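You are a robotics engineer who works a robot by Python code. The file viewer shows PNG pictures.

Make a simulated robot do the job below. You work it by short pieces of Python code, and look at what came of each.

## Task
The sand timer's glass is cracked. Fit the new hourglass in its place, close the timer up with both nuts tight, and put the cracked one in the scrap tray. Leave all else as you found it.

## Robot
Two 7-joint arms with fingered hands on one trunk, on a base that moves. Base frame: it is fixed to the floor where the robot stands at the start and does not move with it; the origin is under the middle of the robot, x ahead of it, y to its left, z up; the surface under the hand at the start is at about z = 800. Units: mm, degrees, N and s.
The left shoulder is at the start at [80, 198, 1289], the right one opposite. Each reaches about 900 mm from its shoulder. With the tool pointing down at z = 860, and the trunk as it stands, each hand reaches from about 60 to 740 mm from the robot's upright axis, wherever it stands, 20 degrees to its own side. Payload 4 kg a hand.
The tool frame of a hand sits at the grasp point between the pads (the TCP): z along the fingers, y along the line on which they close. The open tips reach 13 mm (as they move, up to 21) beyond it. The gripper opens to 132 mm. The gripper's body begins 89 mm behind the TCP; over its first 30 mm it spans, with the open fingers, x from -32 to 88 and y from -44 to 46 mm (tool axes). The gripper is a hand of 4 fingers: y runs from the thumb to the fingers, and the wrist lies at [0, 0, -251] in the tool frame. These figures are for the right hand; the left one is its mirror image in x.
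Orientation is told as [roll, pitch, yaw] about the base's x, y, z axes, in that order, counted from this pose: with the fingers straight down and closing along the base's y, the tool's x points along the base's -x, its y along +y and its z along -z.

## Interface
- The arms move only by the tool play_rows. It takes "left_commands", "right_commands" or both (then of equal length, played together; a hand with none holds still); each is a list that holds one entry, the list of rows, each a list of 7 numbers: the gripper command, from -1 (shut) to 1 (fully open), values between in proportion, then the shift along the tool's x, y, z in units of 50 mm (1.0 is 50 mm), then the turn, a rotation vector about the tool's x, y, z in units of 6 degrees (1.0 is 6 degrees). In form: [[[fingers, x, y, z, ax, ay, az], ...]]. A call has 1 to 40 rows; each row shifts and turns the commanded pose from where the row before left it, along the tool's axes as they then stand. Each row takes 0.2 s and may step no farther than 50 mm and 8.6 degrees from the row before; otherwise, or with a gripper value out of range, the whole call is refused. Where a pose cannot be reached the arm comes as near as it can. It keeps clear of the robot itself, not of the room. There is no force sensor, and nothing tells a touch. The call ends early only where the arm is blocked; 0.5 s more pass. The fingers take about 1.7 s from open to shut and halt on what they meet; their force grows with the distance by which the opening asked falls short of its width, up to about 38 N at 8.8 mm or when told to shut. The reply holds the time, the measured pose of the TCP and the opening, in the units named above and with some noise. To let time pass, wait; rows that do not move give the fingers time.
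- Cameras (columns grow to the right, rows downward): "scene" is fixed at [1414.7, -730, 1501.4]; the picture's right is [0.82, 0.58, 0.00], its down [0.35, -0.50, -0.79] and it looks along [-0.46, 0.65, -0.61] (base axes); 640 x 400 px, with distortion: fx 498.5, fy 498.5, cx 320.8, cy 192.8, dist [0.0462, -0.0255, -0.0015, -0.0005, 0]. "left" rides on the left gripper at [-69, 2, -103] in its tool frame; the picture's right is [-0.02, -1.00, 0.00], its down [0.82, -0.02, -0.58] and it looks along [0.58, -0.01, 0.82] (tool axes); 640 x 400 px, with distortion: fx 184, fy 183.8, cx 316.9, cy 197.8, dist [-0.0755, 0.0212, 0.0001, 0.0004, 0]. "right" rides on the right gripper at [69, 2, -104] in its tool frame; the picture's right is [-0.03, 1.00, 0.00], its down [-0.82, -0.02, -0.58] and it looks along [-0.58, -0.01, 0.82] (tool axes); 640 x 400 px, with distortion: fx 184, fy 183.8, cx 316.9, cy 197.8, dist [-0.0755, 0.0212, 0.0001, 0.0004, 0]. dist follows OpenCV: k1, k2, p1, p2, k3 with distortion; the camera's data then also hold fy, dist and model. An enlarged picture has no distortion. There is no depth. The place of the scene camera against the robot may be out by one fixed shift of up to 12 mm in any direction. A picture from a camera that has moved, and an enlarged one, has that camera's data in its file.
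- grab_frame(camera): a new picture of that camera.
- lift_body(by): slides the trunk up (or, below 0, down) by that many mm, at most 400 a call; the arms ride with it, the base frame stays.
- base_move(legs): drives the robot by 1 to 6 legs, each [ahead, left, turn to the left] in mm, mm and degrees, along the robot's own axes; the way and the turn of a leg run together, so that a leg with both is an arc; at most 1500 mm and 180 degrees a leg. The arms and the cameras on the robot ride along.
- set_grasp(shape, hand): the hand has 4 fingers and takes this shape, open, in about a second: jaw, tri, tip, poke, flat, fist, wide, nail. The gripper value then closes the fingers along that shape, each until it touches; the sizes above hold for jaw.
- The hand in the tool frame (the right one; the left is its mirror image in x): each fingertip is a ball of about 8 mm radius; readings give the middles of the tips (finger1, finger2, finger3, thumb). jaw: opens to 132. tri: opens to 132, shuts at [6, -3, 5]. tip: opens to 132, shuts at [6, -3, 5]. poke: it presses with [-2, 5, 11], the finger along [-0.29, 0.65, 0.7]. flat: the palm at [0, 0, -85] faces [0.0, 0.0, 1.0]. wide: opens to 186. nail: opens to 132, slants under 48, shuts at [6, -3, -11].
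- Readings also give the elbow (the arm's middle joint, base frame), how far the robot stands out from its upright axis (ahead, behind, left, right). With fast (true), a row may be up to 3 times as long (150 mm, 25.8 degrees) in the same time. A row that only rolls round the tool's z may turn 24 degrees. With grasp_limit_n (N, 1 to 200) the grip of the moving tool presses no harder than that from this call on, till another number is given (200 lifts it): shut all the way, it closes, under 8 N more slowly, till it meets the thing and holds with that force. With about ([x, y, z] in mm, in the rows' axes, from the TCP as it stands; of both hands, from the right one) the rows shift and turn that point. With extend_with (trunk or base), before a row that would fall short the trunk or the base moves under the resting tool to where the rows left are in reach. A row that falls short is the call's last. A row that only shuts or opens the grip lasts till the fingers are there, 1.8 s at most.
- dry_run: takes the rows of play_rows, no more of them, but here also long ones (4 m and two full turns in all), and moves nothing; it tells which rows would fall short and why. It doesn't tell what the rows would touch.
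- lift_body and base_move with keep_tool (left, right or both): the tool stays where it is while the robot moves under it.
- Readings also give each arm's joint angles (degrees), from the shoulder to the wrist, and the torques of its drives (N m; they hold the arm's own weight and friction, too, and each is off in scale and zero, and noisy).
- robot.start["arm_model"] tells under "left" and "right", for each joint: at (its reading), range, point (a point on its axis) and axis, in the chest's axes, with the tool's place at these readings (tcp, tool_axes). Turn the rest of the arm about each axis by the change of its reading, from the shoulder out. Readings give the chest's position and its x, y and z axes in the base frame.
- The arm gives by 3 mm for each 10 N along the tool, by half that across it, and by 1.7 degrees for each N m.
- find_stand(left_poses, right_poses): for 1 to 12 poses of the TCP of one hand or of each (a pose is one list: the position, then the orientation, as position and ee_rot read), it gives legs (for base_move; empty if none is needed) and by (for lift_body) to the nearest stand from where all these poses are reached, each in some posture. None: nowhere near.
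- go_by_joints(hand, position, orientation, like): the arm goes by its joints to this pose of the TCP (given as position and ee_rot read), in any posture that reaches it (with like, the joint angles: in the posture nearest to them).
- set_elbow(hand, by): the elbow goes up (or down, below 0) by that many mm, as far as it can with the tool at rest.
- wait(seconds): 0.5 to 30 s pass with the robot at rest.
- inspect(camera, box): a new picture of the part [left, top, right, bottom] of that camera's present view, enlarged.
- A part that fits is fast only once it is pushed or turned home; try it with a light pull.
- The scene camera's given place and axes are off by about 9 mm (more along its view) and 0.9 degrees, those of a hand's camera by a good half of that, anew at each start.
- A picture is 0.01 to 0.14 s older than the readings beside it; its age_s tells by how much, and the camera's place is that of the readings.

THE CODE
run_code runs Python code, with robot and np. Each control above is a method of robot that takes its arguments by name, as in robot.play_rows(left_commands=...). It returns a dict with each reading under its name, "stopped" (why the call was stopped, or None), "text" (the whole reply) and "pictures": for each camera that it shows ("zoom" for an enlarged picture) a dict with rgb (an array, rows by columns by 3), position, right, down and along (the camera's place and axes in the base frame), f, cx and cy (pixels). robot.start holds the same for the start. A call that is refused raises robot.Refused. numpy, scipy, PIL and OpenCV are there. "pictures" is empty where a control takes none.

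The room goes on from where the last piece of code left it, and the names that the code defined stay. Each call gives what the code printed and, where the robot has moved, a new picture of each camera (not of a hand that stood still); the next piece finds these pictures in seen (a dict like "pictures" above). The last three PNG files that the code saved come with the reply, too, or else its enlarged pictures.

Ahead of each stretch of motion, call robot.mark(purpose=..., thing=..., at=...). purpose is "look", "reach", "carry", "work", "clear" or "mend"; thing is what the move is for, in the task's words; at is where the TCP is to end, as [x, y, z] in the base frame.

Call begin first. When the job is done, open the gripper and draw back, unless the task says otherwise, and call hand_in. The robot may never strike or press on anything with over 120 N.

Request:
begin()

```text
The code runs in /workdir/runs/start0.
time_s: 0.0
left_position: [479.3, 225.8, 980.2]
left_ee_rot: [0.0, -0.2, 0.1]
left_opening: 131.9
left_shape: jaw
left_fingertips: [[-18.0, 73.7, 4.9], [18.2, 74.4, 6.0], [18.4, -74.1, 5.2], [-18.7, -74.1, 4.3]]
left_joint angles: [3.9, -21.3, 95.4, 43.9, 73.0, -162.7, 159.1]
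left_joint torques: [-0.16, 9.84, 11.92, 6.83, -0.16, -0.2, 0.25]
left_elbow: [189.6, 204.9, 1120.3]
right_position: [501.4, -171.3, 979.2]
right_ee_rot: [-0.1, 0.0, 0.0]
right_opening: 132.2
right_shape: jaw
right_fingertips: [[17.7, 73.6, 5.2], [-18.3, 73.5, 5.0], [-18.3, -74.6, 5.2], [18.0, -74.0, 4.7]]
right_joint angles: [-3.5, -13.1, 89.2, 42.1, 105.8, 163.9, 19.3]
right_joint torques: [0.73, 11.64, 12.9, 5.56, 0.11, -0.01, -0.14]
right_elbow: [215.0, -188.9, 1118.5]
trunk travel left (down, up): [-698.0, 142.0]
robot x, y, heading: [-0.1, 1.8, 0.2]
stands out: [573.0, 275.0, 309.0, 275.0]
chest position: [3.2, -0.6, 1289.4]
chest axes: [[1.0, 0.0, -0.0021], [0.0, 1.0, -0.0001], [0.0021, 0.0001, 1.0]]
at 0 s; pictures: scene, right, left
```

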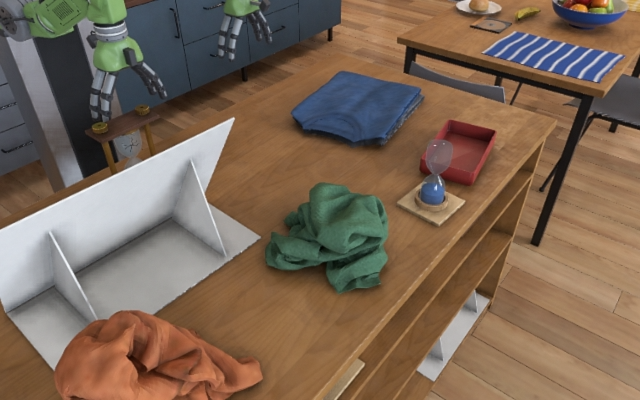

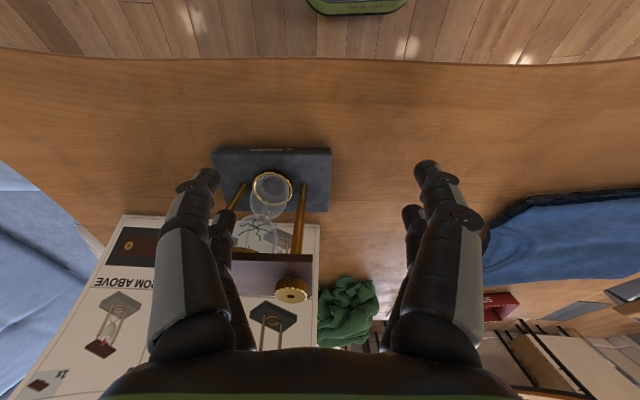

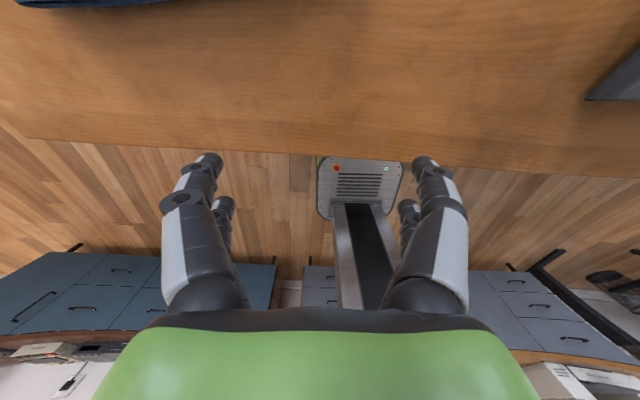

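```python
import numpy as np, cv2
from PIL import Image
print(robot.start.keys())
for k,v in robot.start['pictures'].items():
    print(k,{a:b for a,b in v.items() if a!='rgb'})
print(robot.start['arm_model'])
def zoom(cam,box,name,rot=False):
    r=robot.inspect(camera=cam,box=box)
    p=r['pictures']['zoom']
    im=Image.fromarray(p['rgb'])
    if rot: im=im.rotate(180)
    im.save(name)
    print({a:b for a,b in p.items() if a!='rgb'}, p['rgb'].shape)
    return p
z1=zoom('right',[0,190,336,400],'a.png',True)
z2=zoom('right',[170,130,370,320],'b.png',True)
z3=zoom('scene',[60,80,200,190],'c.png')
```

```text
dict_keys(['stopped', 'text', 'time_s', 'left_position', 'left_ee_rot', 'left_opening', 'left_shape', 'left_fingertips', 'left_joint angles', 'left_joint torques', 'left_elbow', 'right_position', 'right_ee_rot', 'right_opening', 'right_shape', 'right_fingertips', 'right_joint angles', 'right_joint torques', 'right_elbow', 'trunk travel left (down, up)', 'robot x, y, heading', 'stands out', 'chest position', 'chest axes', 'pictures', 'arm_model'])
scene {'position': array([1414.7, -730. , 1501.4]), 'right': array([0.8164, 0.5775, 0.    ]), 'down': array([ 0.3524, -0.4982, -0.7922]), 'along': array([-0.4575,  0.6467, -0.6103]), 'f': 498.5, 'cx': 320.8, 'cy': 192.8, 'fy': 498.5, 'dist': array([ 0.0462, -0.0255, -0.0015, -0.0005,  0.    ]), 'model': 'radial', 'age_s': 0.085}
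right {'position': array([ 433. , -169.6, 1081.7]), 'right': array([ 2.530e-02,  9.997e-01, -5.000e-04]), 'down': array([ 0.8167, -0.0204,  0.5767]), 'along': array([ 0.5765, -0.015 , -0.8169]), 'f': 184.0, 'cx': 316.9, 'cy': 197.8, 'fy': 183.8, 'dist': array([-0.0755,  0.0212,  0.0001,  0.0004,  0.    ]), 'model': 'radial', 'age_s': 0.095}
left {'position': array([ 547. ,  228.6, 1081.5]), 'right': array([ 2.270e-02, -9.997e-01, -8.000e-04]), 'down': array([-0.8176, -0.019 ,  0.5754]), 'along': array([-0.5753, -0.0124, -0.8178]), 'f': 184.0, 'cx': 316.9, 'cy': 197.8, 'fy': 183.8, 'dist': array([-0.0755,  0.0212,  0.0001,  0.0004,  0.    ]), 'model': 'radial', 'age_s': 0.088}
{'left': {'at': [3.94, -21.32, 95.39, 43.86, 73.0, -162.69, 159.06], 'range': [[-107.0, 107.0], [-66.0, 124.0], [-26.0, 95.0], [2.0, 147.0], [-164.0, 164.0], [-164.0, 164.0], [-172.0, 172.0]], 'point': [[77.1, 197.4, 100.4], [77.3, 197.4, 0.3], [16.8, 193.2, -156.3], [187.8, 205.0, -167.3], [290.6, 212.1, -153.2], [473.3, 224.7, -55.6], [473.7, 224.8, -125.6]], 'axis': [[-0.0021, -0.0001, 1.0], [0.0688, -0.9976, 0.0], [0.0688, -0.9976, 0.0], [0.0688, -0.9976, 0.0], [-0.8804, -0.0607, -0.4703], [-0.8115, -0.3097, 0.4955], [-0.0051, -0.0015, 1.0]], 'slides': [False, False, False, False, False, False, False], 'tcp': [474.6, 225.1, -307.0], 'tool_axes': [[-1.0, 0.0007, -0.0051], [0.0007, 1.0, 0.0015], [0.0051, 0.0015, -1.0]]}, 'right': {'at': [-3.53, -13.14, 89.18, 42.08, 105.76, 163.93, 19.3], 'range': [[-107.0, 107.0], [-66.0, 124.0], [-26.0, 95.0], [2.0, 147.0], [-164.0, 164.0], [-164.0, 164.0], [-172.0, 172.0]], 'point': [[77.1, -197.7, 100.3], [77.3, -197.7, 0.3], [39.6, -200.0, -163.3], [210.9, -189.4, -168.5], [313.8, -183.1, -154.1], [496.2, -171.8, -55.9], [496.5, -171.8, -125.9]], 'axis': [[0.0021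, 0.0001, -1.0], [0.0616, -0.9981, 0.0], [0.0616, -0.9981, 0.0], [0.0616, -0.9981, 0.0], [0.8793, 0.0543, 0.4732], [0.8189, 0.2862, -0.4975], [0.0033, 0.0001, -1.0]], 'slides': [False, False, False, False, False, False, False], 'tcp': [497.1, -171.8, -307.2], 'tool_axes': [[-1.0, 0.0, -0.0033], [0.0, 1.0, 0.0001], [0.0033, 0.0001, -1.0]]}}
{'position': array([ 433. , -169.6, 1081.7]), 'right': array([ 2.530e-02,  9.997e-01, -5.000e-04]), 'down': array([ 0.8167, -0.0204,  0.5767]), 'along': array([ 0.5765, -0.015 , -0.8169]), 'f': 325.0, 'cx': 590.3, 'cy': 14.4, 'age_s': 0.095} (397, 640, 3)
{'position': array([ 433. , -169.6, 1081.7]), 'right': array([ 2.530e-02,  9.997e-01, -5.000e-04]), 'down': array([ 0.8167, -0.0204,  0.5767]), 'along': array([ 0.5765, -0.015 , -0.8169]), 'f': 361.9, 'cx': 419.8, 'cy': 140.5, 'age_s': 0.095} (397, 640, 3)
{'position': array([1414.7, -730. , 1501.4]), 'right': array([0.8164, 0.5775, 0.    ]), 'down': array([ 0.3524, -0.4982, -0.7922]), 'along': array([-0.4575,  0.6467, -0.6103]), 'f': 1807.0, 'cx': 1004.9, 'cy': 406.1, 'age_s': 0.085} (397, 640, 3)
at 0 s; pictures: a.png, b.png, c.png
```

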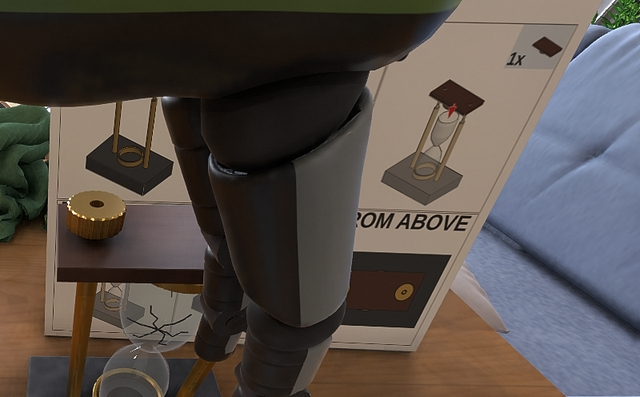

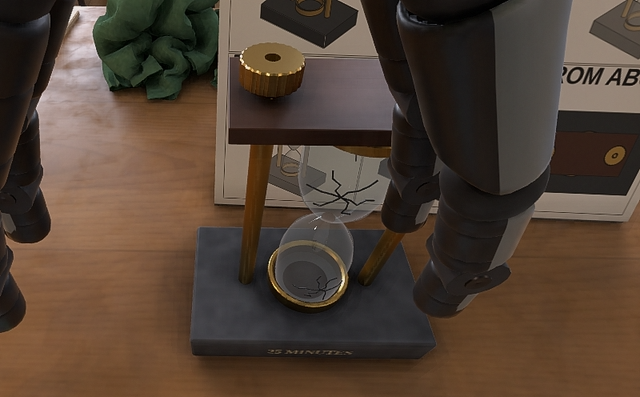

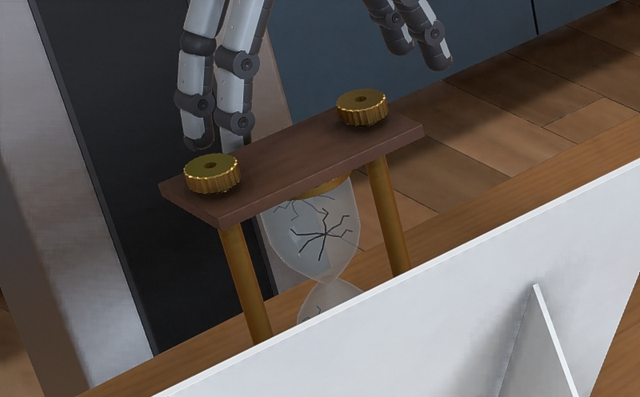

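```python
z4=zoom('scene',[380,110,510,235],'a.png')
z5=zoom('scene',[75,95,175,160],'b.png')
z6=zoom('right',[220,220,330,320],'c.png',True)
```

```text
{'position': array([1414.7, -730. , 1501.4]), 'right': array([0.8164, 0.5775, 0.    ]), 'down': array([ 0.3524, -0.4982, -0.7922]), 'along': array([-0.4575,  0.6467, -0.6103]), 'f': 1586.0, 'cx': -73.5, 'cy': 262.5, 'age_s': 0.085} (397, 640, 3)
{'position': array([1414.7, -730. , 1501.4]), 'right': array([0.8164, 0.5775, 0.    ]), 'down': array([ 0.3524, -0.4982, -0.7922]), 'along': array([-0.4575,  0.6467, -0.6103]), 'f': 3049.7, 'cx': 1507.0, 'cy': 594.1, 'age_s': 0.085} (397, 640, 3)
{'position': array([ 433. , -169.6, 1081.7]), 'right': array([ 2.530e-02,  9.997e-01, -5.000e-04]), 'down': array([ 0.8167, -0.0204,  0.5767]), 'along': array([ 0.5765, -0.015 , -0.8169]), 'f': 687.8, 'cx': 484.8, 'cy': -83.1, 'age_s': 0.095} (397, 640, 3)
at 0 s; pictures: a.png, b.png, c.png
```

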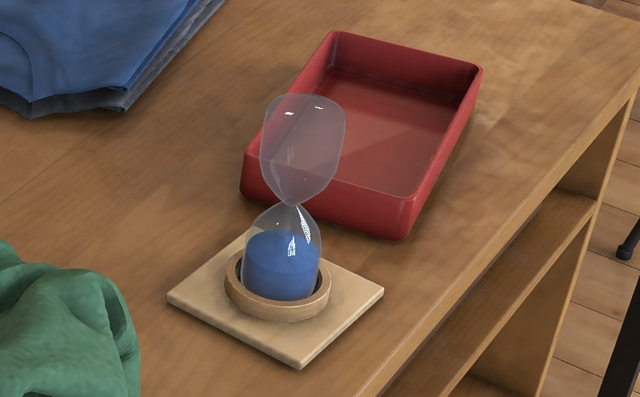

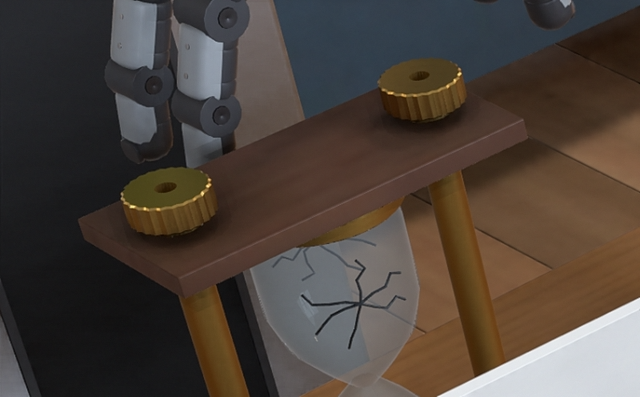

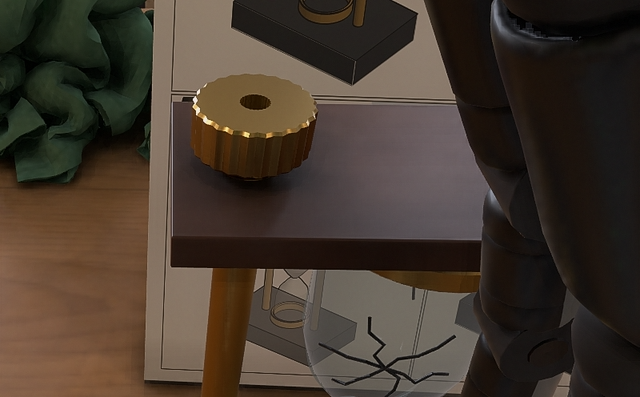

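```python
from scipy.spatial.transform import Rotation as Rot
np.set_printoptions(precision=1,suppress=True,linewidth=150)
def ray(p,u,v,rot=False):
    if rot:
        h,w=p['rgb'].shape[:2]; u=w-1-u; v=h-1-v
    fx=p['f']; fy=p.get('fy',fx)
    if 'dist' in p:
        K=np.array([[fx,0,p['cx']],[0,fy,p['cy']],[0,0,1.]])
        x,y=cv2.undistortPointsIter(np.array([[[u,v]]],float),K,np.array(p['dist']),None,None,(3,100,1e-9))[0,0]
    else:
        x=(u-p['cx'])/fx; y=(v-p['cy'])/fy
    d=np.array(p['along'])+x*np.array(p['right'])+y*np.array(p['down'])
    return np.array(p['position'],float),d/np.linalg.norm(d)
def onz(p,u,v,z,rot=False):
    o,d=ray(p,u,v,rot); return o+d*(z-o[2])/d[2]
def tri(*rays):
    A=np.zeros((3,3));b=np.zeros(3)
    for o,d in rays:
        M=np.eye(3)-np.outer(d,d);A+=M;b+=M@o
    X=np.linalg.solve(A,b)
    return X,[round(float(np.linalg.norm(np.cross(X-o,d))),1) for o,d in rays]
def proj(p,X,rot=False):
    X=np.atleast_2d(X)-p['position']
    x=X@p['right']/(X@p['along']); y=X@p['down']/(X@p['along'])
    if 'dist' in p:
        k1,k2,p1,p2,k3=p['dist']; r2=x*x+y*y; s=1+k1*r2+k2*r2**2+k3*r2**3
        x,y=x*s+2*p1*x*y+p2*(r2+2*x*x), y*s+p1*(r2+2*y*y)+2*p2*x*y
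    u=x*p['f']+p['cx']; v=y*p.get('fy',p['f'])+p['cy']
    if rot:
        h,w=p['rgb'].shape[:2]; u=w-1-u; v=h-1-v
    return np.stack([u,v],1)
print('nutA',tri(ray(z5,420,76),ray(z6,255,101,True)))
print('plate far-left corner',tri(ray(z5,526,120),ray(z6,173,101,True)))
S0=robot.start['pictures']['scene'];R0=robot.start['pictures']['right']
for z in (940,950,960): print(z,onz(z5,420,76,z),onz(z5,165,187,z),onz(z6,255,101,z,True))
print('base corners',[onz(z2,u,v,815,True) for u,v in [(198,228),(191,340),(436,343)]],[onz(z2,u,v,800,True) for u,v in [(193,357),(420,358)]])
print('holder',[onz(z4,u,v,800) for u,v in [(167,302),(300,370),(384,297)]])
print('tray',[onz(z4,u,v,800) for u,v in [(240,195),(403,240)]],[onz(z4,u,v,835) for u,v in [(333,31),(482,67),(413,198),(245,151)]])
print('table',[onz(S0,u,v,800) for u,v in [(557,121),(340,52),(0,225),(330,385)]])
print('card stand',[onz(S0,u,v,800) for u,v in [(261,237),(208,203),(55,370),(5,312)]])
print('green',[onz(S0,u,v,800) for u,v in [(265,260),(340,293),(385,283),(388,230)]])
print('blue',[onz(S0,u,v,800) for u,v in [(293,120),(305,137),(385,145),(423,100),(340,78)]])
print('table edge near', [onz(R0,u,v,800) for u,v in [(100,57),(320,63),(600,62)]])
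```

```text
nutA (array([ 581.8, -191.9, 1010.6]), [3.1, 3.1])
plate far-left corner (array([ 612.6, -176.2,  996.1]), [3.3, 3.3])
940 [ 460.7 -109.9  940. ] [ 453.6 -219.2  940. ] [ 722.7 -218.6  940. ]
950 [ 477.7 -120.9  950. ] [ 470.7 -228.3  950. ] [ 702.2 -215.1  950. ]
960 [ 494.7 -131.9  960. ] [ 487.8 -237.4  960. ] [ 681.8 -211.7  960. ]
base corners [array([ 653.8, -155.1,  815. ]), array([ 541.7, -150.6,  815. ]), array([ 534.5, -339.5,  815. ])] [array([ 533.5, -151.4,  800. ]), array([ 528.2, -331.7,  800. ])]
holder [array([1053. ,   73.6,  800. ]), array([1159.8,   61.1,  800. ]), array([1175.1,  166.9,  800. ])]
tray [array([1036.2,  221.4,  800. ]), array([1160.4,  238.6,  800. ])] [array([1011. ,  438.6,  835. ]), array([1135.2,  453.4,  835. ]), array([1159.5,  243.1,  835. ]), array([1032.2,  228.5,  835. ])]
table [array([1239.3,  663.7,  800. ]), array([464.3, 733.8, 800. ]), array([ 404.5, -466.2,  800. ]), array([1179.1, -372.4,  800. ])]
card stand [array([ 874.5, -180.3,  800. ]), array([ 704.3, -163.4,  800. ]), array([ 812.4, -597.3,  800. ]), array([ 637.6, -581.4,  800. ])]
green [array([ 924.3, -226.2,  800. ]), array([1090.8, -211.4,  800. ]), array([1145.9, -142.7,  800. ]), array([1078.1,   -9.8,  800. ])]
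blue [array([629. , 244.1, 800. ]), array([711.9, 189.7, 800. ]), array([907.9, 278.8, 800. ]), array([875.9, 567. , 800. ]), array([584.8, 552.1, 800. ])]
table edge near [array([ 406. , -444.6,  800. ]), array([ 422.9, -165.6,  800. ]), array([431.8, 185.5, 800. ])]
at 0 s; pictures: none, as the robot has not moved
```

```python
L0=robot.start['pictures']['left']
print('card bottom',onz(z1,45,335,803,True),onz(z1,415,350,803,True))
for z in (1000,1030,1060,1090): print('card top',z,onz(S0,234,119,z),onz(S0,0,229,z))
print('robot base front',[onz(R0,u,v,z) for u,v in [(355,14),(310,3),(405,3)] for z in (100,200)])
print('robot base left cam',[onz(L0,u,v,z) for u,v in [(318,160),(318,215),(403,170),(390,215)] for z in (100,200,300)])
print('table edge left cam',[onz(L0,u,v,800) for u,v in [(30,137),(320,155),(630,177),(0,118)]])
print('dining', [onz(S0,u,v,0) for u,v in [(535,245),(542,190),(612,130),(490,310)]],[onz(S0,u,v,750) for u,v in [(398,39),(603,92)]])
print('chair',[onz(S0,u,v,820) for u,v in [(411,62),(503,88)]])
for pose in ([1115,115,950,0,0,0],[1115,115,950,0,-30,0],[1115,115,950,0,-45,0],[1115,115,950,0,-60,0],[1115,115,930,0,-90,0]):
    r=robot.find_stand(left_poses=[pose]); print(pose,r['text'])
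z=zoom('left',[280,130,440,260],'a.png')
z=zoom('scene',[380,0,640,200],'b.png')
z=zoom('right',[280,180,560,400],'c.png',True)
```

```text
card bottom [ 696.4 -172.1  803. ] [ 663.  -588.9  803. ]
card top 1000 [ 753. -100. 1000.] [ 701.4 -546.2 1000. ]
card top 1030 [ 792.6 -137.7 1030. ] [ 744.1 -557.2 1030. ]
card top 1060 [ 832.2 -175.4 1060. ] [ 786.8 -568.2 1060. ]
card top 1090 [ 871.7 -213.1 1090. ] [ 829.4 -579.2 1090. ]
robot base front [array([236.4, -14.3, 100. ]), array([256.4, -30.1, 200. ]), array([ 200.7, -191.3,  100. ]), array([ 224.3, -189.1,  200. ]), array([208. , 177.2, 100. ]), array([230.9, 141.9, 200. ])]
robot base left cam [array([121. , 213.4, 100. ]), array([164.4, 215. , 200. ]), array([207.8, 216.5, 300. ]), array([-290.3,  202.7,  100. ]), array([-205. ,  205.3,  200. ]), array([-119.7,  208. ,  300. ]), array([  72.2, -296.8,  100. ]), array([ 120.6, -243.2,  200. ]), array([ 168.9, -189.7,  300. ]), array([-280.2, -306.2,  100. ]), array([-195.9, -251.7,  200. ]), array([-111.7, -197.2,  300. ])]
table edge left cam [array([456. , 680.2, 800. ]), array([433.6, 221.3, 800. ]), array([ 407.3, -331. ,  800. ]), array([480.6, 689.6, 800. ])]
dining [array([1257.8, 1092.7,    0. ]), array([1167.6, 1508.6,    0. ]), array([1326.4, 2323.4,    0. ]), array([1226.9,  638.2,   -0. ])] [array([ 515.4, 1086.7,  750. ]), array([1296.3, 1044.2,  750. ])]
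chair [array([735.3, 756.9, 820. ]), array([1055.5,  739.4,  820. ])]
[1115, 115, 950, 0, 0, 0] legs: [[450.0, -75.0, 0.0]]
by: -100.0
[1115, 115, 950, 0, -30, 0] legs: [[450.0, 0.0, 0.0]]
by: 0.0
[1115, 115, 950, 0, -45, 0] legs: [[375.0, 0.0, 0.0]]
by: 0.0
[1115, 115, 950, 0, -60, 0] legs: [[375.0, 0.0, 0.0]]
by: 0.0
[1115, 115, 930, 0, -90, 0] legs: [[300.0, 0.0, 0.0]]
by: -200.0
{'position': array([ 547. ,  228.6, 1081.5]), 'right': array([ 0., -1., -0.]), 'down': array([-0.8, -0. ,  0.6]), 'along': array([-0.6, -0. , -0.8]), 'f': 539.9, 'cx': 186.9, 'cy': 206.9, 'age_s': 0.088} (397, 640, 3)
{'position': array([1414.7, -730. , 1501.4]), 'right': array([0.8, 0.6, 0. ]), 'down': array([ 0.4, -0.5, -0.8]), 'along': array([-0.5,  0.6, -0.6]), 'f': 996.1, 'cx': -26.4, 'cy': 381.9, 'age_s': 0.085} (397, 640, 3)
{'position': array([ 433. , -169.6, 1081.7]), 'right': array([ 0.,  1., -0.]), 'down': array([ 0.8, -0. ,  0.6]), 'along': array([ 0.6, -0. , -0.8]), 'f': 309.5, 'cx': 134.6, 'cy': 32.1, 'age_s': 0.095} (397, 640, 3)
at 0 s; pictures: scene, a.png, b.png, c.png
```

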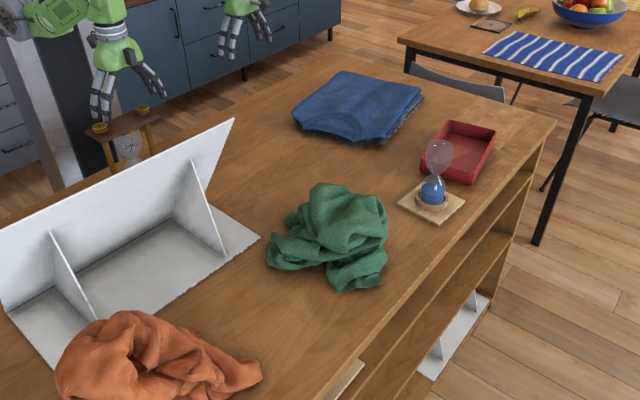

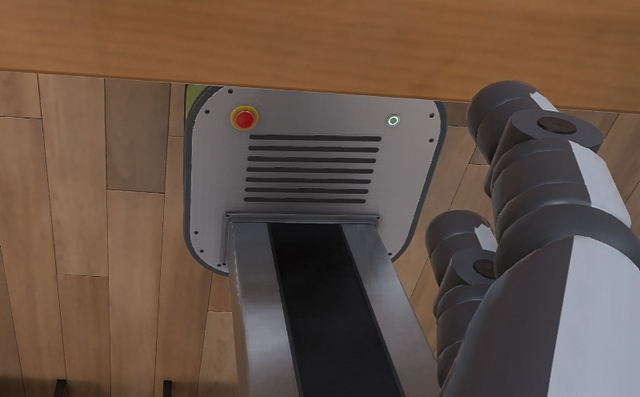

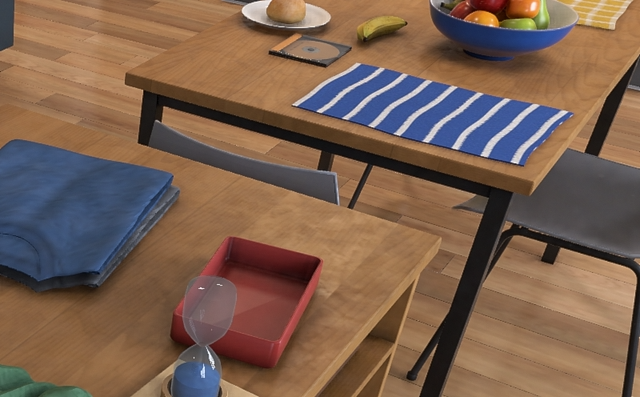

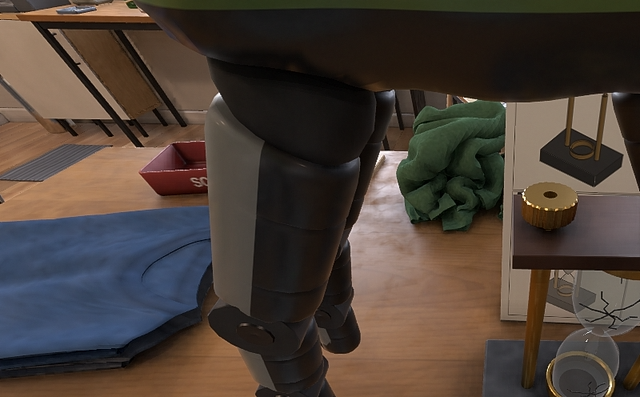

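```python
za=zoom('scene',[320,200,560,400],'a.png')
zb=zoom('right',[0,140,200,400],'b.png',True)
zc=zoom('left',[0,100,640,400],'c.png')
```

```text
{'position': array([1414.7, -730. , 1501.4]), 'right': array([0.8, 0.6, 0. ]), 'down': array([ 0.4, -0.5, -0.8]), 'along': array([-0.5,  0.6, -0.6]), 'f': 994.4, 'cx': 84.1, 'cy': -14.4, 'age_s': 0.085} (397, 640, 3)
{'position': array([ 433. , -169.6, 1081.7]), 'right': array([ 0.,  1., -0.]), 'down': array([ 0.8, -0. ,  0.6]), 'along': array([ 0.6, -0. , -0.8]), 'f': 261.5, 'cx': 589.9, 'cy': 88.2, 'age_s': 0.095} (397, 640, 3)
{'position': array([ 547. ,  228.6, 1081.5]), 'right': array([ 0., -1., -0.]), 'down': array([-0.8, -0. ,  0.6]), 'along': array([-0.6, -0. , -0.8]), 'f': 180.0, 'cx': 318.1, 'cy': 144.9, 'age_s': 0.088} (397, 640, 3)
at 0 s; pictures: a.png, b.png, c.png
```

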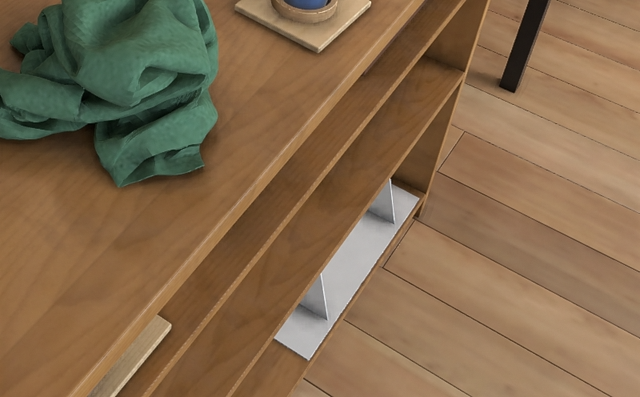

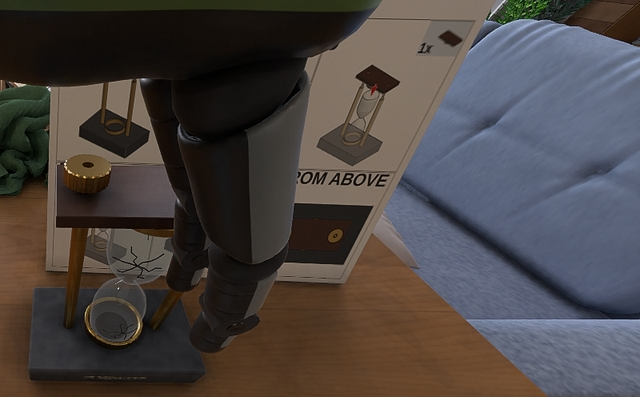

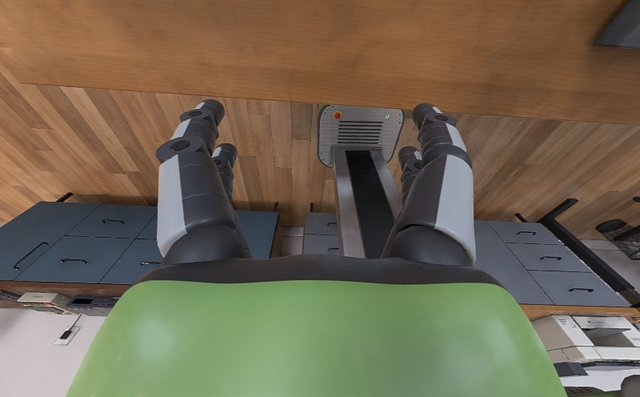

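```python
from scipy.optimize import least_squares
from scipy.spatial.transform import Slerp
RD=np.diag([-1.,1,-1])
def Rm(rpy): return Rot.from_euler('xyz',rpy,degrees=True).as_matrix()@RD
def rpy(R): return Rot.from_matrix(R@RD).as_euler('xyz',degrees=True)
def Rz(a): return Rot.from_euler('z',a,degrees=True).as_matrix()
AM=robot.start['arm_model']
def fk(h,q):
    m=AM[h]; R=np.eye(3); t=np.zeros(3); pts=[]
    for i in range(7):
        a=np.array(m['axis'][i]);a=a/np.linalg.norm(a);p=np.array(m['point'][i])
        pts.append(R@p+t)
        Ri=Rot.from_rotvec(a*np.radians(q[i]-m['at'][i])).as_matrix()
        t=t+R@(p-Ri@p);R=R@Ri
    return R@np.array(m['tcp'])+t, R@np.array(m['tool_axes']).T, np.array(pts)
def ik(h,P,R,chest,head,q0,margin=2):
    C=Rz(head);Pc=C.T@(np.array(P,float)-chest);Rc=C.T@R
    rg=np.array(AM[h]['range']);lo=rg[:,0]+margin;hi=rg[:,1]-margin
    q0=np.clip(q0,lo+.01,hi-.01)
    def f(q):
        p,r,_=fk(h,q);return np.r_[p-Pc,300*Rot.from_matrix(r@Rc.T).as_rotvec(),0.01*(q-q0)]
    s=least_squares(f,q0,bounds=(lo,hi));return s.x,np.linalg.norm(s.fun[:6])
ST=dict(robot.start)
def upd(r):
    for k,v in r.items():
        if k not in('pictures',): ST[k]=v
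    return r
def pose(h): return np.array(ST[h+'_position'],float),Rm(ST[h+'_ee_rot'])
def show(h=None):
    for hh in ([h] if h else ['left','right']):
        print(hh,ST[hh+'_position'],ST[hh+'_ee_rot'],'open',ST[hh+'_opening'],'q',ST[hh+'_joint angles'],'tq',ST[hh+'_joint torques'],'tips',ST[hh+'_fingertips'],'elb',ST[hh+'_elbow'])
    print('t',ST['time_s'],'stopped',ST['stopped'],'base',ST['robot x, y, heading'],'chest',ST['chest position'])
def g_of(w): return float(np.clip(w/66-1,-1,1))
def path(P0,R0,wps,step=40,astep=8):
    # wps: list of (P,R,g[,n]) -> list of poses
    out=[];P=np.array(P0,float);R=R0
    for w in wps:
        P1=np.array(w[0],float);R1=w[1];rv=Rot.from_matrix(R1@R.T).as_rotvec()
        n=max(1,int(np.ceil(max(np.linalg.norm(P1-P)/step,np.degrees(np.linalg.norm(rv))/astep)-1e-6)))
        if len(w)>3:n=max(n,w[3])
        for i in range(1,n+1): out.append((P+(P1-P)*i/n,Rot.from_rotvec(rv*i/n).as_matrix()@R,w[2]))
        P,R=P1,R1
    return out
def rows_of(P0,R0,poses):
    rows=[];P=np.array(P0,float);R=R0
    for P1,R1,g in poses:
        rows.append([float(g)]+[float(x) for x in R.T@(P1-P)/50]+[float(x) for x in np.degrees(Rot.from_matrix(R.T@R1).as_rotvec())/6])
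        P,R=P1,R1
    return rows
def dry(h,wps,**k):
    P,R=pose(h);rows=rows_of(P,R,path(P,R,wps,**k))
    r=robot.dry_run(**{h+'_commands':[rows]});print(len(rows),r['text']);return r
ch=np.array(ST['chest position'])
for dy in (0,-100,-200):
  for dz in (0,100):
    c=ch+[0,dy,dz]
    print('dy',dy,'dz',dz)
    for nm,h,P,o in [('nutA','right',[582,-192,1010],[0,0,0]),('nutA up','right',[582,-192,1090],[0,0,0]),('nutB','right',[578,-286,1010],[0,0,0]),('down','right',[520,-480,815],[0,0,0]),('posts','left',[575,-238,880],[0,-60,-3]),('posts','left',[575,-238,880],[0,-75,-3])]:
        q,e=ik(h,P,Rm(o),c,0,np.array(ST[h+'_joint angles']));print('  ',nm,q,round(e,1))
dry('right',[([510,-200,1090],Rm([0,0,0]),0),([582,-192,1050],Rm([0,0,0]),0)])
dry('left',[([400,-100,980],Rm([0,-60,0]),1),([450,-238,940],Rm([0,-60,0]),1),([575,-238,880],Rm([0,-60,0]),1)])
```

```text
dy 0 dz 0
   nutA [ -0.7  15.   71.6  30.5 108.9 160.6  19.6] 0.0
   nutA up [ -0.7  24.9  86.3   6.3 107.6 162.   18.3] 0.0
   nutB [ 10.   16.   71.8  28.4 111.4 157.7  11.5] 0.0
   down [ 32.7  17.3  44.5  32.  141.8 115.   19.2] 0.0
   posts [-55.6  34.1 -12.   75.4 -28.2 -72.9 170. ] 14.9
   posts [-55.4  28.  -12.1  79.7 -42.7 -61.7 170. ] 50.3
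dy 0 dz 100
   nutA [ -0.7  10.8  57.3  40.7 125.9 140.2  36.7] 0.0
   nutA up [ -0.7  13.8  68.   34.3 111.8 157.4  22.5] 0.0
   nutB [ 10.   11.5  58.   38.5 127.1 138.5  27.1] 0.0
   down [ 32.7  27.   25.   25.8 152.1  93.1  29.5] 0.0
   posts [-52.8  32.9 -12.1  63.3 -33.1 -57.8 170. ] 46.2
   posts [-52.4  26.7 -12.1  70.1 -45.  -50.3 170. ] 88.9
dy -100 dz 0
   nutA [-12.   19.   65.8  32.7 107.6 162.   29.6] 0.0
   nutA up [-12.   28.1  81.4   8.  107.6 162.   29.6] 0.0
   nutB [ -1.4  13.8  72.9  30.6 108.3 161.2  19.8] 0.0
   down [ 22.5   2.5  54.7  40.4 138.6 120.7  26.2] 0.0
   posts [-49.5  -7.5  50.4  50.1 -32.  -64.9 169.3] 0.0
   posts [-50.   16.  -12.   92.6 -45.  -58.8 170. ] 21.6
dy -100 dz 100
   nutA [-12.   14.7  53.2  40.7 126.4 139.6  48.3] 0.0
   nutA up [-12.   17.9  62.3  36.3 110.9 158.4  32.9] 0.0
   nutB [ -1.4   9.7  58.1  41.4 125.4 140.8  36.9] 0.0
   down [ 22.5   9.2  39.7  33.7 149.4  99.4  37. ] 0.0
   posts [-48.   20.5 -12.   77.6 -35.3 -57.4 170. ] 13.5
   posts [-46.3  15.5 -12.1  81.6 -48.1 -46.8 170. ] 60.6
dy -200 dz 0
   nutA [-22.4  29.3  52.7  34.8 110.1 159.3  42.5] 0.0
   nutA up [-22.4  36.9  67.2  13.3 107.6 162.   40. ] 0.0
   nutB [-12.7  18.1  67.   32.4 107.6 162.   30.3] 0.0
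   down [ 10.6  -5.5  58.4  46.7 136.7 124.   36.2] 0.0
   posts [-39.  -24.3  55.3  64.6 -26.3 -58.  155.6] 0.0
   posts [-41.5  -9.5  16.5  86.5 -50.  -49.4 170. ] 0.0
dy -200 dz 100
   nutA [-22.4  24.3  44.7  37.1 129.7 134.9  62.1] 0.0
   nutA up [-22.4  28.   50.6  36.5 114.5 154.3  46.9] 0.0
   nutB [-12.7  13.9  53.6  41.3 126.  140.1  48.7] 0.0
   down [ 10.6   0.3  45.2  39.1 148.2 102.2  47.7] 0.0
   posts [-39.  -15.5  41.2  54.6 -41.6 -45.6 168.2] 0.0
   posts [-37.4   5.5 -12.1  89.8 -53.6 -38.5 170. ] 35.8
6 right hand would fall short: row 1, 2, 3 (row 1: joint 3, 6 at its end (1 is at the shoulder); short by 17.0 mm and 0.0 degrees; another posture of the arm reaches the last pose; with extend_with the robot looks for a place from which the rows are in reach)
right fingertips at the last pose, as now bent (base frame): [[563.0, -118.0, 1046.0], [599.0, -118.0, 1046.0], [599.0, -266.0, 1046.0], [563.0, -266.0, 1046.0]]
17 left hand would fall short: row 8, 9, 11, 12, 13, 14, 15, 16, 17 (row 8: joint 7 at its end (1 is at the shoulder); short by 22.0 mm and 4.0 degrees; another posture of the arm reaches the last pose; with extend_with the robot looks for a place from which the rows are in reach)
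left fingertips at the last pose, as now bent (base frame): [[585.0, -165.0, 892.0], [567.0, -165.0, 861.0], [567.0, -313.0, 861.0], [585.0, -313.0, 892.0]]
at 0 s; pictures: scene
```

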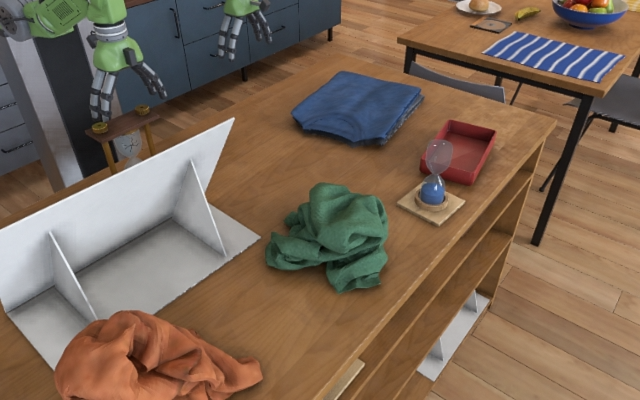

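```python
qL=np.array(ST['left_joint angles']);qR=np.array(ST['right_joint angles'])
def follow(h,poses,c,head,q):
    qs=[];es=[]
    for P,R,g in poses:
        q,e=ik(h,P,R,c,head,q,margin=0.5);qs.append(q);es.append(e)
    return np.array(qs),np.array(es)
for dx,dy,dz in [(0,-100,60),(0,-200,60),(50,-200,60),(50,-200,100),(50,-250,100),(80,-200,100)]:
    c=ch+[dx,dy,dz];print(dx,dy,dz)
    P0=np.array(ST['left_position'])+[dx,dy,dz]
    for t in (45,55,65):
        Rp=Rm([0,-t,-3])@Rz(180)
        ps=path(P0,Rm([0,0,0]),[([420,dy+200,1000],Rm([0,0,-90]),1),([400,-100,980],Rm([0,0,-179]),1),([470,-238,950],Rp,1),([585,-238,885],Rp,1)])
        qs,es=follow('left',ps,c,0,qL);print('  L',t,qs[-1],es.max().round(1),es[-1].round(1))
    for P in ([582,-192,1010],[582,-192,1060],[578,-286,1060],[582,-238,1100]):
        q,e=ik('right',P,Rm([0,0,0]),c,0,qR);print('  R',P,q,round(e,1))
```

```text
0 -100 60
  L 45 [-44.9  11.7  20.3  64.8 -10.5 -75.5 -21.2] 0.0 0.0
  L 55 [-47.4   9.   17.7  66.1 -25.6 -65.9 -14.8] 0.0 0.0
  L 65 [-49.5   8.7  13.3  65.2 -43.5 -58.3  -3.3] 0.0 0.0
  R [582, -192, 1010] [-12.   16.   57.   40.  118.9 149.2  40.8] 0.0
  R [582, -192, 1060] [-12.   18.4  63.9  34.7 109.1 160.4  31.1] 0.0
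  R [578, -286, 1060] [ -1.4  13.1  71.   32.7 109.7 159.7  21.1] 0.0
  R [582, -238, 1100] [ -6.9  18.6  76.5  22.3 107.6 162.   24.4] 0.0
0 -200 60
  L 45 [-34.7  -2.6  25.2  78.2  -4.  -73.9 -33.9] 0.0 0.0
  L 55 [-36.9  -5.3  21.3  80.2 -18.8 -61.1 -29. ] 0.0 0.0
  L 65 [-38.9  -5.6  15.9  80.2 -37.7 -50.3 -17.8] 0.0 0.0
  R [582, -192, 1010] [-22.4  25.8  47.6  37.6 122.8 144.4  55.1] 0.0
  R [582, -192, 1060] [-22.4  28.6  51.6  35.7 112.3 156.9  44.7] 0.0
  R [578, -286, 1060] [-12.7  17.6  64.7  34.9 108.5 161.   31.2] 0.0
  R [582, -238, 1100] [-17.7  25.7  66.7  25.  107.6 162.   35.3] 0.0
50 -200 60
  L 45 [-39.2 -10.6  26.8  85.9  -5.2 -77.8 -28.7] 4.1 0.0
  L 55 [-42.1 -12.8  22.7  87.3 -20.6 -65.7 -23.1] 4.1 0.0
  L 65 [-44.6 -12.9  17.4  86.5 -39.1 -56.  -11.8] 4.1 0.0
  R [582, -192, 1010] [-24.6  11.9  58.5  44.9 114.1 154.8  48.7] 0.0
  R [582, -192, 1060] [-24.6  13.   70.   34.4 107.6 162.   42.2] 0.0
  R [578, -286, 1060] [-14.1   1.1  83.4  32.9 107.6 162.   31.7] 0.0
  R [582, -238, 1100] [-19.5  10.2  87.2  20.1 107.6 162.   37.1] 0.0
50 -200 100
  L 45 [-39.2  -5.1  14.9  86.8  -8.6 -71.8 -27.9] 0.0 0.0
  L 55 [-42.1  -7.   11.4  86.8 -25.1 -60.2 -20.1] 0.0 0.0
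  L 65 [-44.6  -6.6   6.7  84.5 -45.5 -51.8  -5.7] 0.0 0.0
  R [582, -192, 1010] [-24.6  10.4  54.6  45.6 123.2 143.8  57.8] 0.0
  R [582, -192, 1060] [-24.6  12.2  59.8  44.2 111.6 157.6  46.2] 0.0
  R [578, -286, 1060] [-14.1   0.7  71.4  44.9 109.4 160.1  33.4] 0.0
  R [582, -238, 1100] [-19.5   7.1  77.   33.4 107.6 162.   37.1] 0.0
50 -250 100
  L 45 [-32.4 -10.   14.5  92.7  -5.1 -68.8 -36.2] 0.0 0.0
  L 55 [-35.1 -12.   10.5  93.  -21.5 -55.2 -29.1] 0.0 0.0
  L 65 [-37.4 -11.6   5.4  91.  -43.6 -44.8 -13.7] 0.0 0.0
  R [582, -192, 1010] [-29.6  17.3  49.3  42.3 126.  140.1  65.6] 0.0
  R [582, -192, 1060] [-29.6  19.5  52.9  42.4 115.2 153.6  54.7] 0.0
  R [578, -286, 1060] [-19.9   5.7  66.2  45.  109.6 159.9  39.5] 0.0
  R [582, -238, 1100] [-25.   13.6  69.3  34.5 107.6 162.   42.6] 0.0
80 -200 100
  L 45 [-42.5  -9.   14.7  91.3  -9.5 -74.3 -24.2] 0.0 0.0
  L 55 [-45.8 -10.7  11.3  90.8 -26.1 -63.4 -15.9] 0.0 0.0
  L 65 [-48.7 -10.3   6.9  88.1 -45.7 -56.   -1.7] 0.0 0.0
  R [582, -192, 1010] [-26.1   2.9  59.1  50.8 119.3 148.7  55.4] 0.0
  R [582, -192, 1060] [-26.1   3.8  67.2  46.4 107.6 162.   43.7] 0.0
  R [578, -286, 1060] [-15.1  -8.8  79.3  46.9 107.6 162.   32.7] 0.0
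  R [582, -238, 1100] [-20.8  -2.4  87.   33.  107.6 162.   38.4] 0.0
at 0 s; pictures: none, as the robot has not moved
```

```python
robot.mark(purpose='reach',thing='nuts of the sand timer',at=[501,-171,1079])
upd(robot.lift_body(by=100));show()
R1=robot.grab_frame(camera='right')['pictures']['right']
za=zoom('right',[90,200,330,360],'a.png',True)
zb=zoom('right',[210,150,350,270],'b.png',True)
```

```text
left [479.4, 224.6, 1079.0] [0.0, -0.1, 0.1] open 131.9 q [4.0, -21.3, 96.4, 42.6, 72.7, -162.3, 158.7] tq [-0.02, 9.22, 12.35, 6.65, -0.13, -0.24, 0.3] tips [[-18.0, 73.7, 4.9], [18.2, 74.4, 6.0], [18.4, -74.1, 5.2], [-18.7, -74.1, 4.3]] elb [188.2, 205.2, 1220.2]
right [501.6, -170.8, 1079.6] [-0.1, 0.1, 0.0] open 132.2 q [-3.6, -13.0, 89.9, 41.2, 105.7, 164.0, 19.3] tq [0.85, 11.35, 12.83, 5.0, -0.01, 0.11, -0.12] tips [[17.7, 73.6, 5.2], [-18.3, 73.5, 5.0], [-18.3, -74.6, 5.2], [18.0, -74.0, 4.7]] elb [214.1, -187.2, 1219.6]
t 1.7 stopped None base [-0.1, 1.8, 0.2] chest [3.6, -0.3, 1386.9]
{'position': array([ 431.9, -169.3, 1182.2]), 'right': array([0., 1., 0.]), 'down': array([ 0.8, -0. ,  0.6]), 'along': array([ 0.6, -0. , -0.8]), 'f': 427.2, 'cx': 586.9, 'cy': -5.1, 'age_s': 0.096} (397, 640, 3)
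{'position': array([ 431.9, -169.3, 1182.2]), 'right': array([0., 1., 0.]), 'down': array([ 0.8, -0. ,  0.6]), 'along': array([ 0.6, -0. , -0.8]), 'f': 588.2, 'cx': 443.3, 'cy': 157.5, 'age_s': 0.096} (397, 640, 3)
at 2 s; pictures: scene, right, left, a.png, b.png
```

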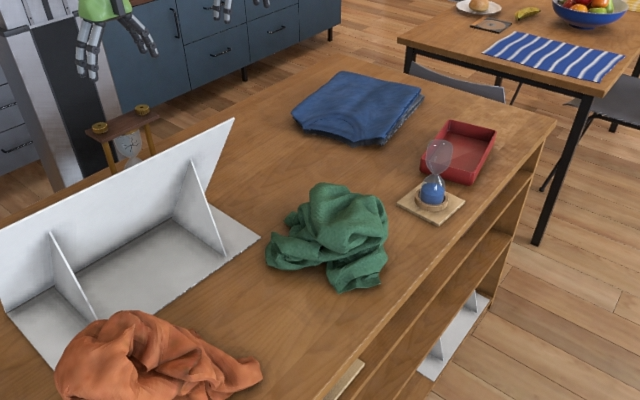

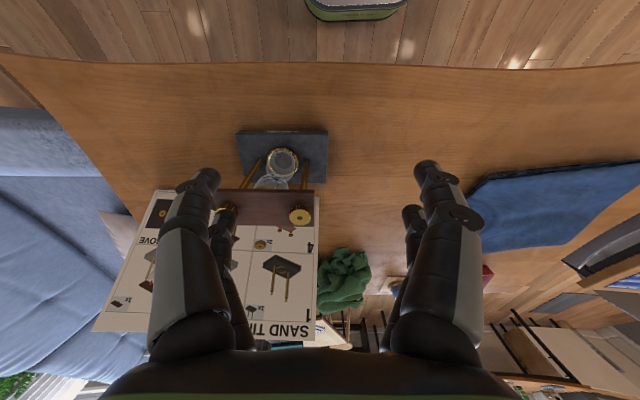

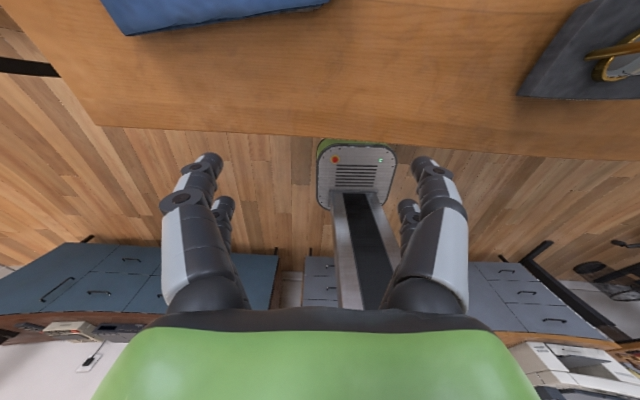

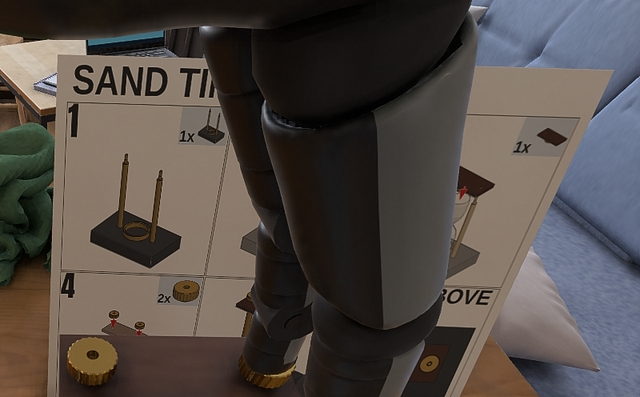

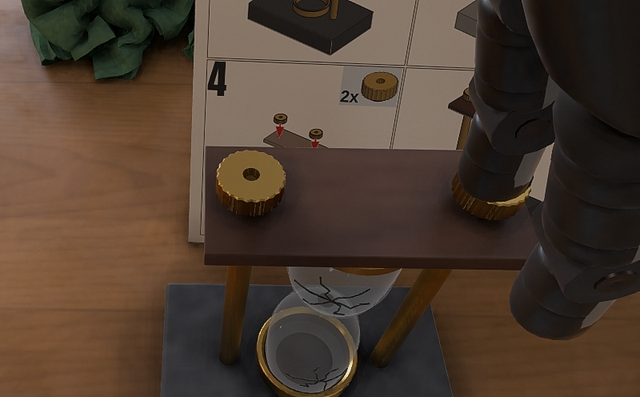

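```python
zB=zb
print('nutA',tri(ray(z6,255,101,True),ray(zB,251,174,True)), tri(ray(z6,255,101,True),ray(zB,251,174,True),ray(z5,420,76)))
print('plate near-left top',tri(ray(z6,171,236,True),ray(zB,205,254,True)))
print('plate near-left bot',tri(ray(z6,171,266,True),ray(zB,205,264,True)))
print('plate far-left top',tri(ray(z6,173,101,True),ray(zB,206,147,True)))
print('base far-left top',tri(ray(z2,198,228,True),ray(zB,166,284,True)))
print('postA foot',tri(ray(z2,247,281,True),ray(zB,229,362,True)))
print('postB foot',tri(ray(z2,366,282,True),ray(zB,381,362,True)))
print('card corner',tri(ray(za,57,55,True),ray(S0,234,119)))
zc=zoom('right',[225,115,340,235],'a.png',True)
zd=zoom('left',[500,0,640,110],'b.png')
ze=zoom('right',[370,240,520,330],'c.png',True)
```

```text
nutA (array([ 586. , -195.2, 1006.9]), [0.2, 0.2]) (array([ 582.5, -192.9, 1010.8]), [2.7, 1.5, 3.7])
plate near-left top (array([ 557.5, -176.2,  993.4]), [0.2, 0.2])
plate near-left bot (array([ 558. , -176.3,  985.4]), [0.2, 0.2])
plate far-left top (array([ 614.2, -178.7,  993.3]), [0.3, 0.3])
base far-left top (array([ 643.4, -154.8,  827.5]), [1.0, 1.0])
postA foot (array([ 578.3, -194.2,  841. ]), [0.7, 0.7])
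postB foot (array([ 578.2, -289.5,  835.6]), [0.2, 0.2])
card corner (array([ 840.5, -183.3, 1066.4]), [0.1, 0.1])
{'position': array([ 431.9, -169.3, 1182.2]), 'right': array([0., 1., 0.]), 'down': array([ 0.8, -0. ,  0.6]), 'along': array([ 0.6, -0. , -0.8]), 'f': 590.2, 'cx': 434.5, 'cy': 274.5, 'age_s': 0.096} (397, 640, 3)
{'position': array([ 547.6,  228.4, 1182.9]), 'right': array([ 0., -1., -0.]), 'down': array([-0.8, -0. ,  0.6]), 'along': array([-0.6, -0. , -0.8]), 'f': 601.8, 'cx': -531.8, 'cy': 687.6, 'age_s': 0.089} (397, 640, 3)
{'position': array([ 431.9, -169.3, 1182.2]), 'right': array([0., 1., 0.]), 'down': array([ 0.8, -0. ,  0.6]), 'along': array([ 0.6, -0. , -0.8]), 'f': 719.6, 'cx': -209.9, 'cy': -161.9, 'age_s': 0.096} (397, 640, 3)
at 2 s; pictures: a.png, b.png, c.png
```

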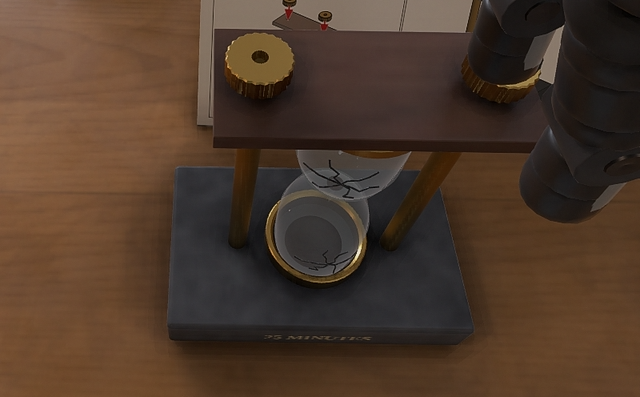

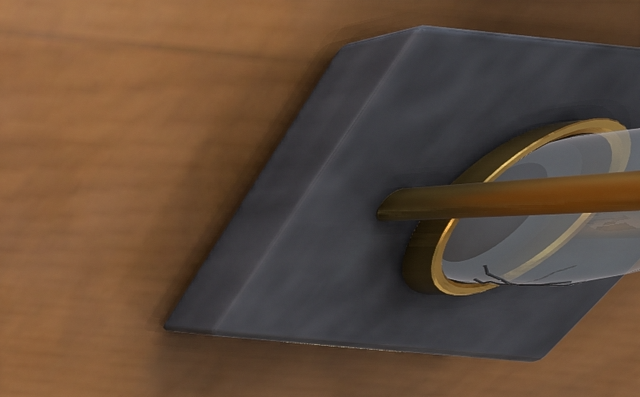

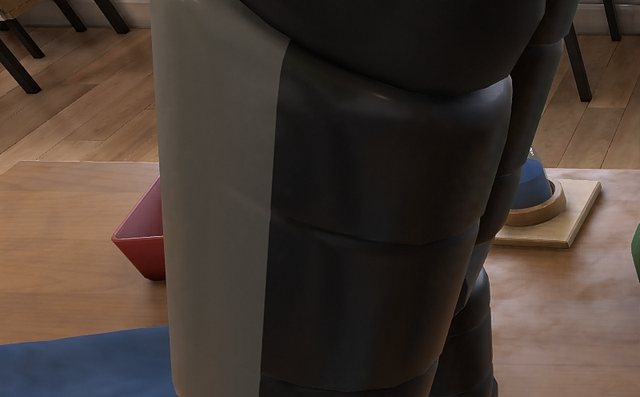

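```python
a=tri(ray(zc,169,324,True),ray(zd,210,333));b=tri(ray(zc,168,340,True),ray(zd,165,326));c=tri(ray(zc,177,168,True),ray(zd,418,26));d=tri(ray(zc,473,332,True),ray(zd,541,359))
print(a,b,c,d);print('centre',(c[0]+d[0])/2,'heading',np.degrees(np.arctan2(-(a[0]-d[0])[0],(a[0]-d[0])[1])),np.degrees(np.arctan2((c[0]-a[0])[1],(c[0]-a[0])[0])))
print('nut dia',np.linalg.norm(onz(zB,216,176,1007,True)-onz(zB,286,176,1007,True)))
print('plate edge',onz(zB,205,254,993,True),onz(zB,520,258,993,True))
ch=np.array(ST['chest position'])
qL=np.array(ST['left_joint angles']);qR=np.array(ST['right_joint angles'])
for dx,dy in [(0,0),(0,-100),(0,-150),(30,-150)]:
    c=ch+[dx,dy,0];print(dx,dy)
    P0=np.array(ST['left_position'])+[dx,dy,0]
    for t in (55,65):
        Rp=Rm([0,-t,-3])@Rz(180)
        ps=path(P0,Rm([0,0,0]),[([420,dy+200,1000],Rm([0,0,-90]),1),([380,dy+100,980],Rm([0,0,-179]),1),([470,-238,950],Rp,1),([590,-241,885],Rp,1)])
        qs,es=follow('left',ps,c,0,qL);print('  L',t,qs[-1],es.max().round(1),es[-1].round(1))
```

```text
(array([ 531.3, -149.9,  829.4]), [3.9, 3.9]) (array([ 530.8, -148.6,  804.5]), [1.9, 1.9]) (array([ 637.9, -154.8,  829.9]), [3.0, 3.0]) (array([ 523. , -326.6,  831.3]), [2.7, 2.7])
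centre [ 580.5 -240.7  830.6] heading -2.6896700903798925 -2.6139619000070513
nut dia 27.572800002016994
plate edge [ 557.8 -176.   993. ] [ 553. -297.  993.]
0 0
  L 55 [-54.7  40.6  -2.4  35.3 -42.2 -57.8   7.2] 0.0 0.0
  L 65 [-56.6  48.8 -10.2  22.9 -66.2 -55.5  31.4] 0.0 0.0
0 -100
  L 55 [-47.2  15.    8.7  62.4 -30.8 -60.  -10.8] 0.0 0.0
  L 65 [-49.3  15.7   4.   60.1 -50.5 -54.    4. ] 0.0 0.0
0 -150
  L 55 [-42.5   7.3  10.2  71.3 -27.2 -58.3 -18.2] 0.0 0.0
  L 65 [-44.5   7.7   5.4  69.5 -47.6 -50.5  -3.5] 0.0 0.0
30 -150
  L 55 [-45.5   2.7  11.4  75.8 -27.3 -61.8 -15.3] 0.0 0.0
  L 65 [-47.8   3.1   6.8  73.7 -46.8 -54.5  -1.4] 0.0 0.0
at 2 s; pictures: none, as the robot has not moved
```

```python
za=zoom('scene',[40,0,200,100],'a.png')
def both(lw,rw,n=None,step=40,astep=8):
    PL,RL=pose('left');PR,RR=pose('right')
    pl=path(PL,RL,lw,step,astep);pr=path(PR,RR,rw,step,astep)
    n=max(len(pl),len(pr))
    pl+= [pl[-1]]*(n-len(pl));pr+=[pr[-1]]*(n-len(pr))
    return rows_of(PL,RL,pl),rows_of(PR,RR,pr)
Rp=Rm([0,-55,-2.6])@Rz(180)
lw=[([410,170,1020],Rm([0,0,-90]),1),([350,20,970],Rm([0,0,-179]),1),([440,-234,970],Rp,1),([590,-241,885],Rp,1)]
dry('left',lw)
dry('right',[([584,-194,1070],Rm([0,0,-60]),0),([584,-194,1060],Rm([0,0,-130]),0)])
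```

```text
{'position': array([1414.7, -730. , 1501.4]), 'right': array([0.8, 0.6, 0. ]), 'down': array([ 0.4, -0.5, -0.8]), 'along': array([-0.5,  0.6, -0.6]), 'f': 1988.8, 'cx': 1110.7, 'cy': 760.9, 'age_s': 0.085} (397, 640, 3)
36 left hand would fall short: row 28, 29, 30, 31 (row 28: the arm would meet the other arm; short by 25.0 mm and 5.0 degrees; another posture of the arm reaches the last pose; with extend_with the robot looks for a place from which the rows are in reach)
left fingertips at the last pose, as now bent (base frame): [[577.0, -314.0, 867.0], [598.0, -315.0, 897.0], [605.0, -167.0, 897.0], [584.0, -166.0, 868.0]]
17 every row is in reach
right fingertips at the last pose, as now bent (base frame): [[651.0, -229.0, 1056.0], [627.0, -256.0, 1056.0], [514.0, -161.0, 1056.0], [537.0, -133.0, 1056.0]]
at 2 s; pictures: scene, a.png
```

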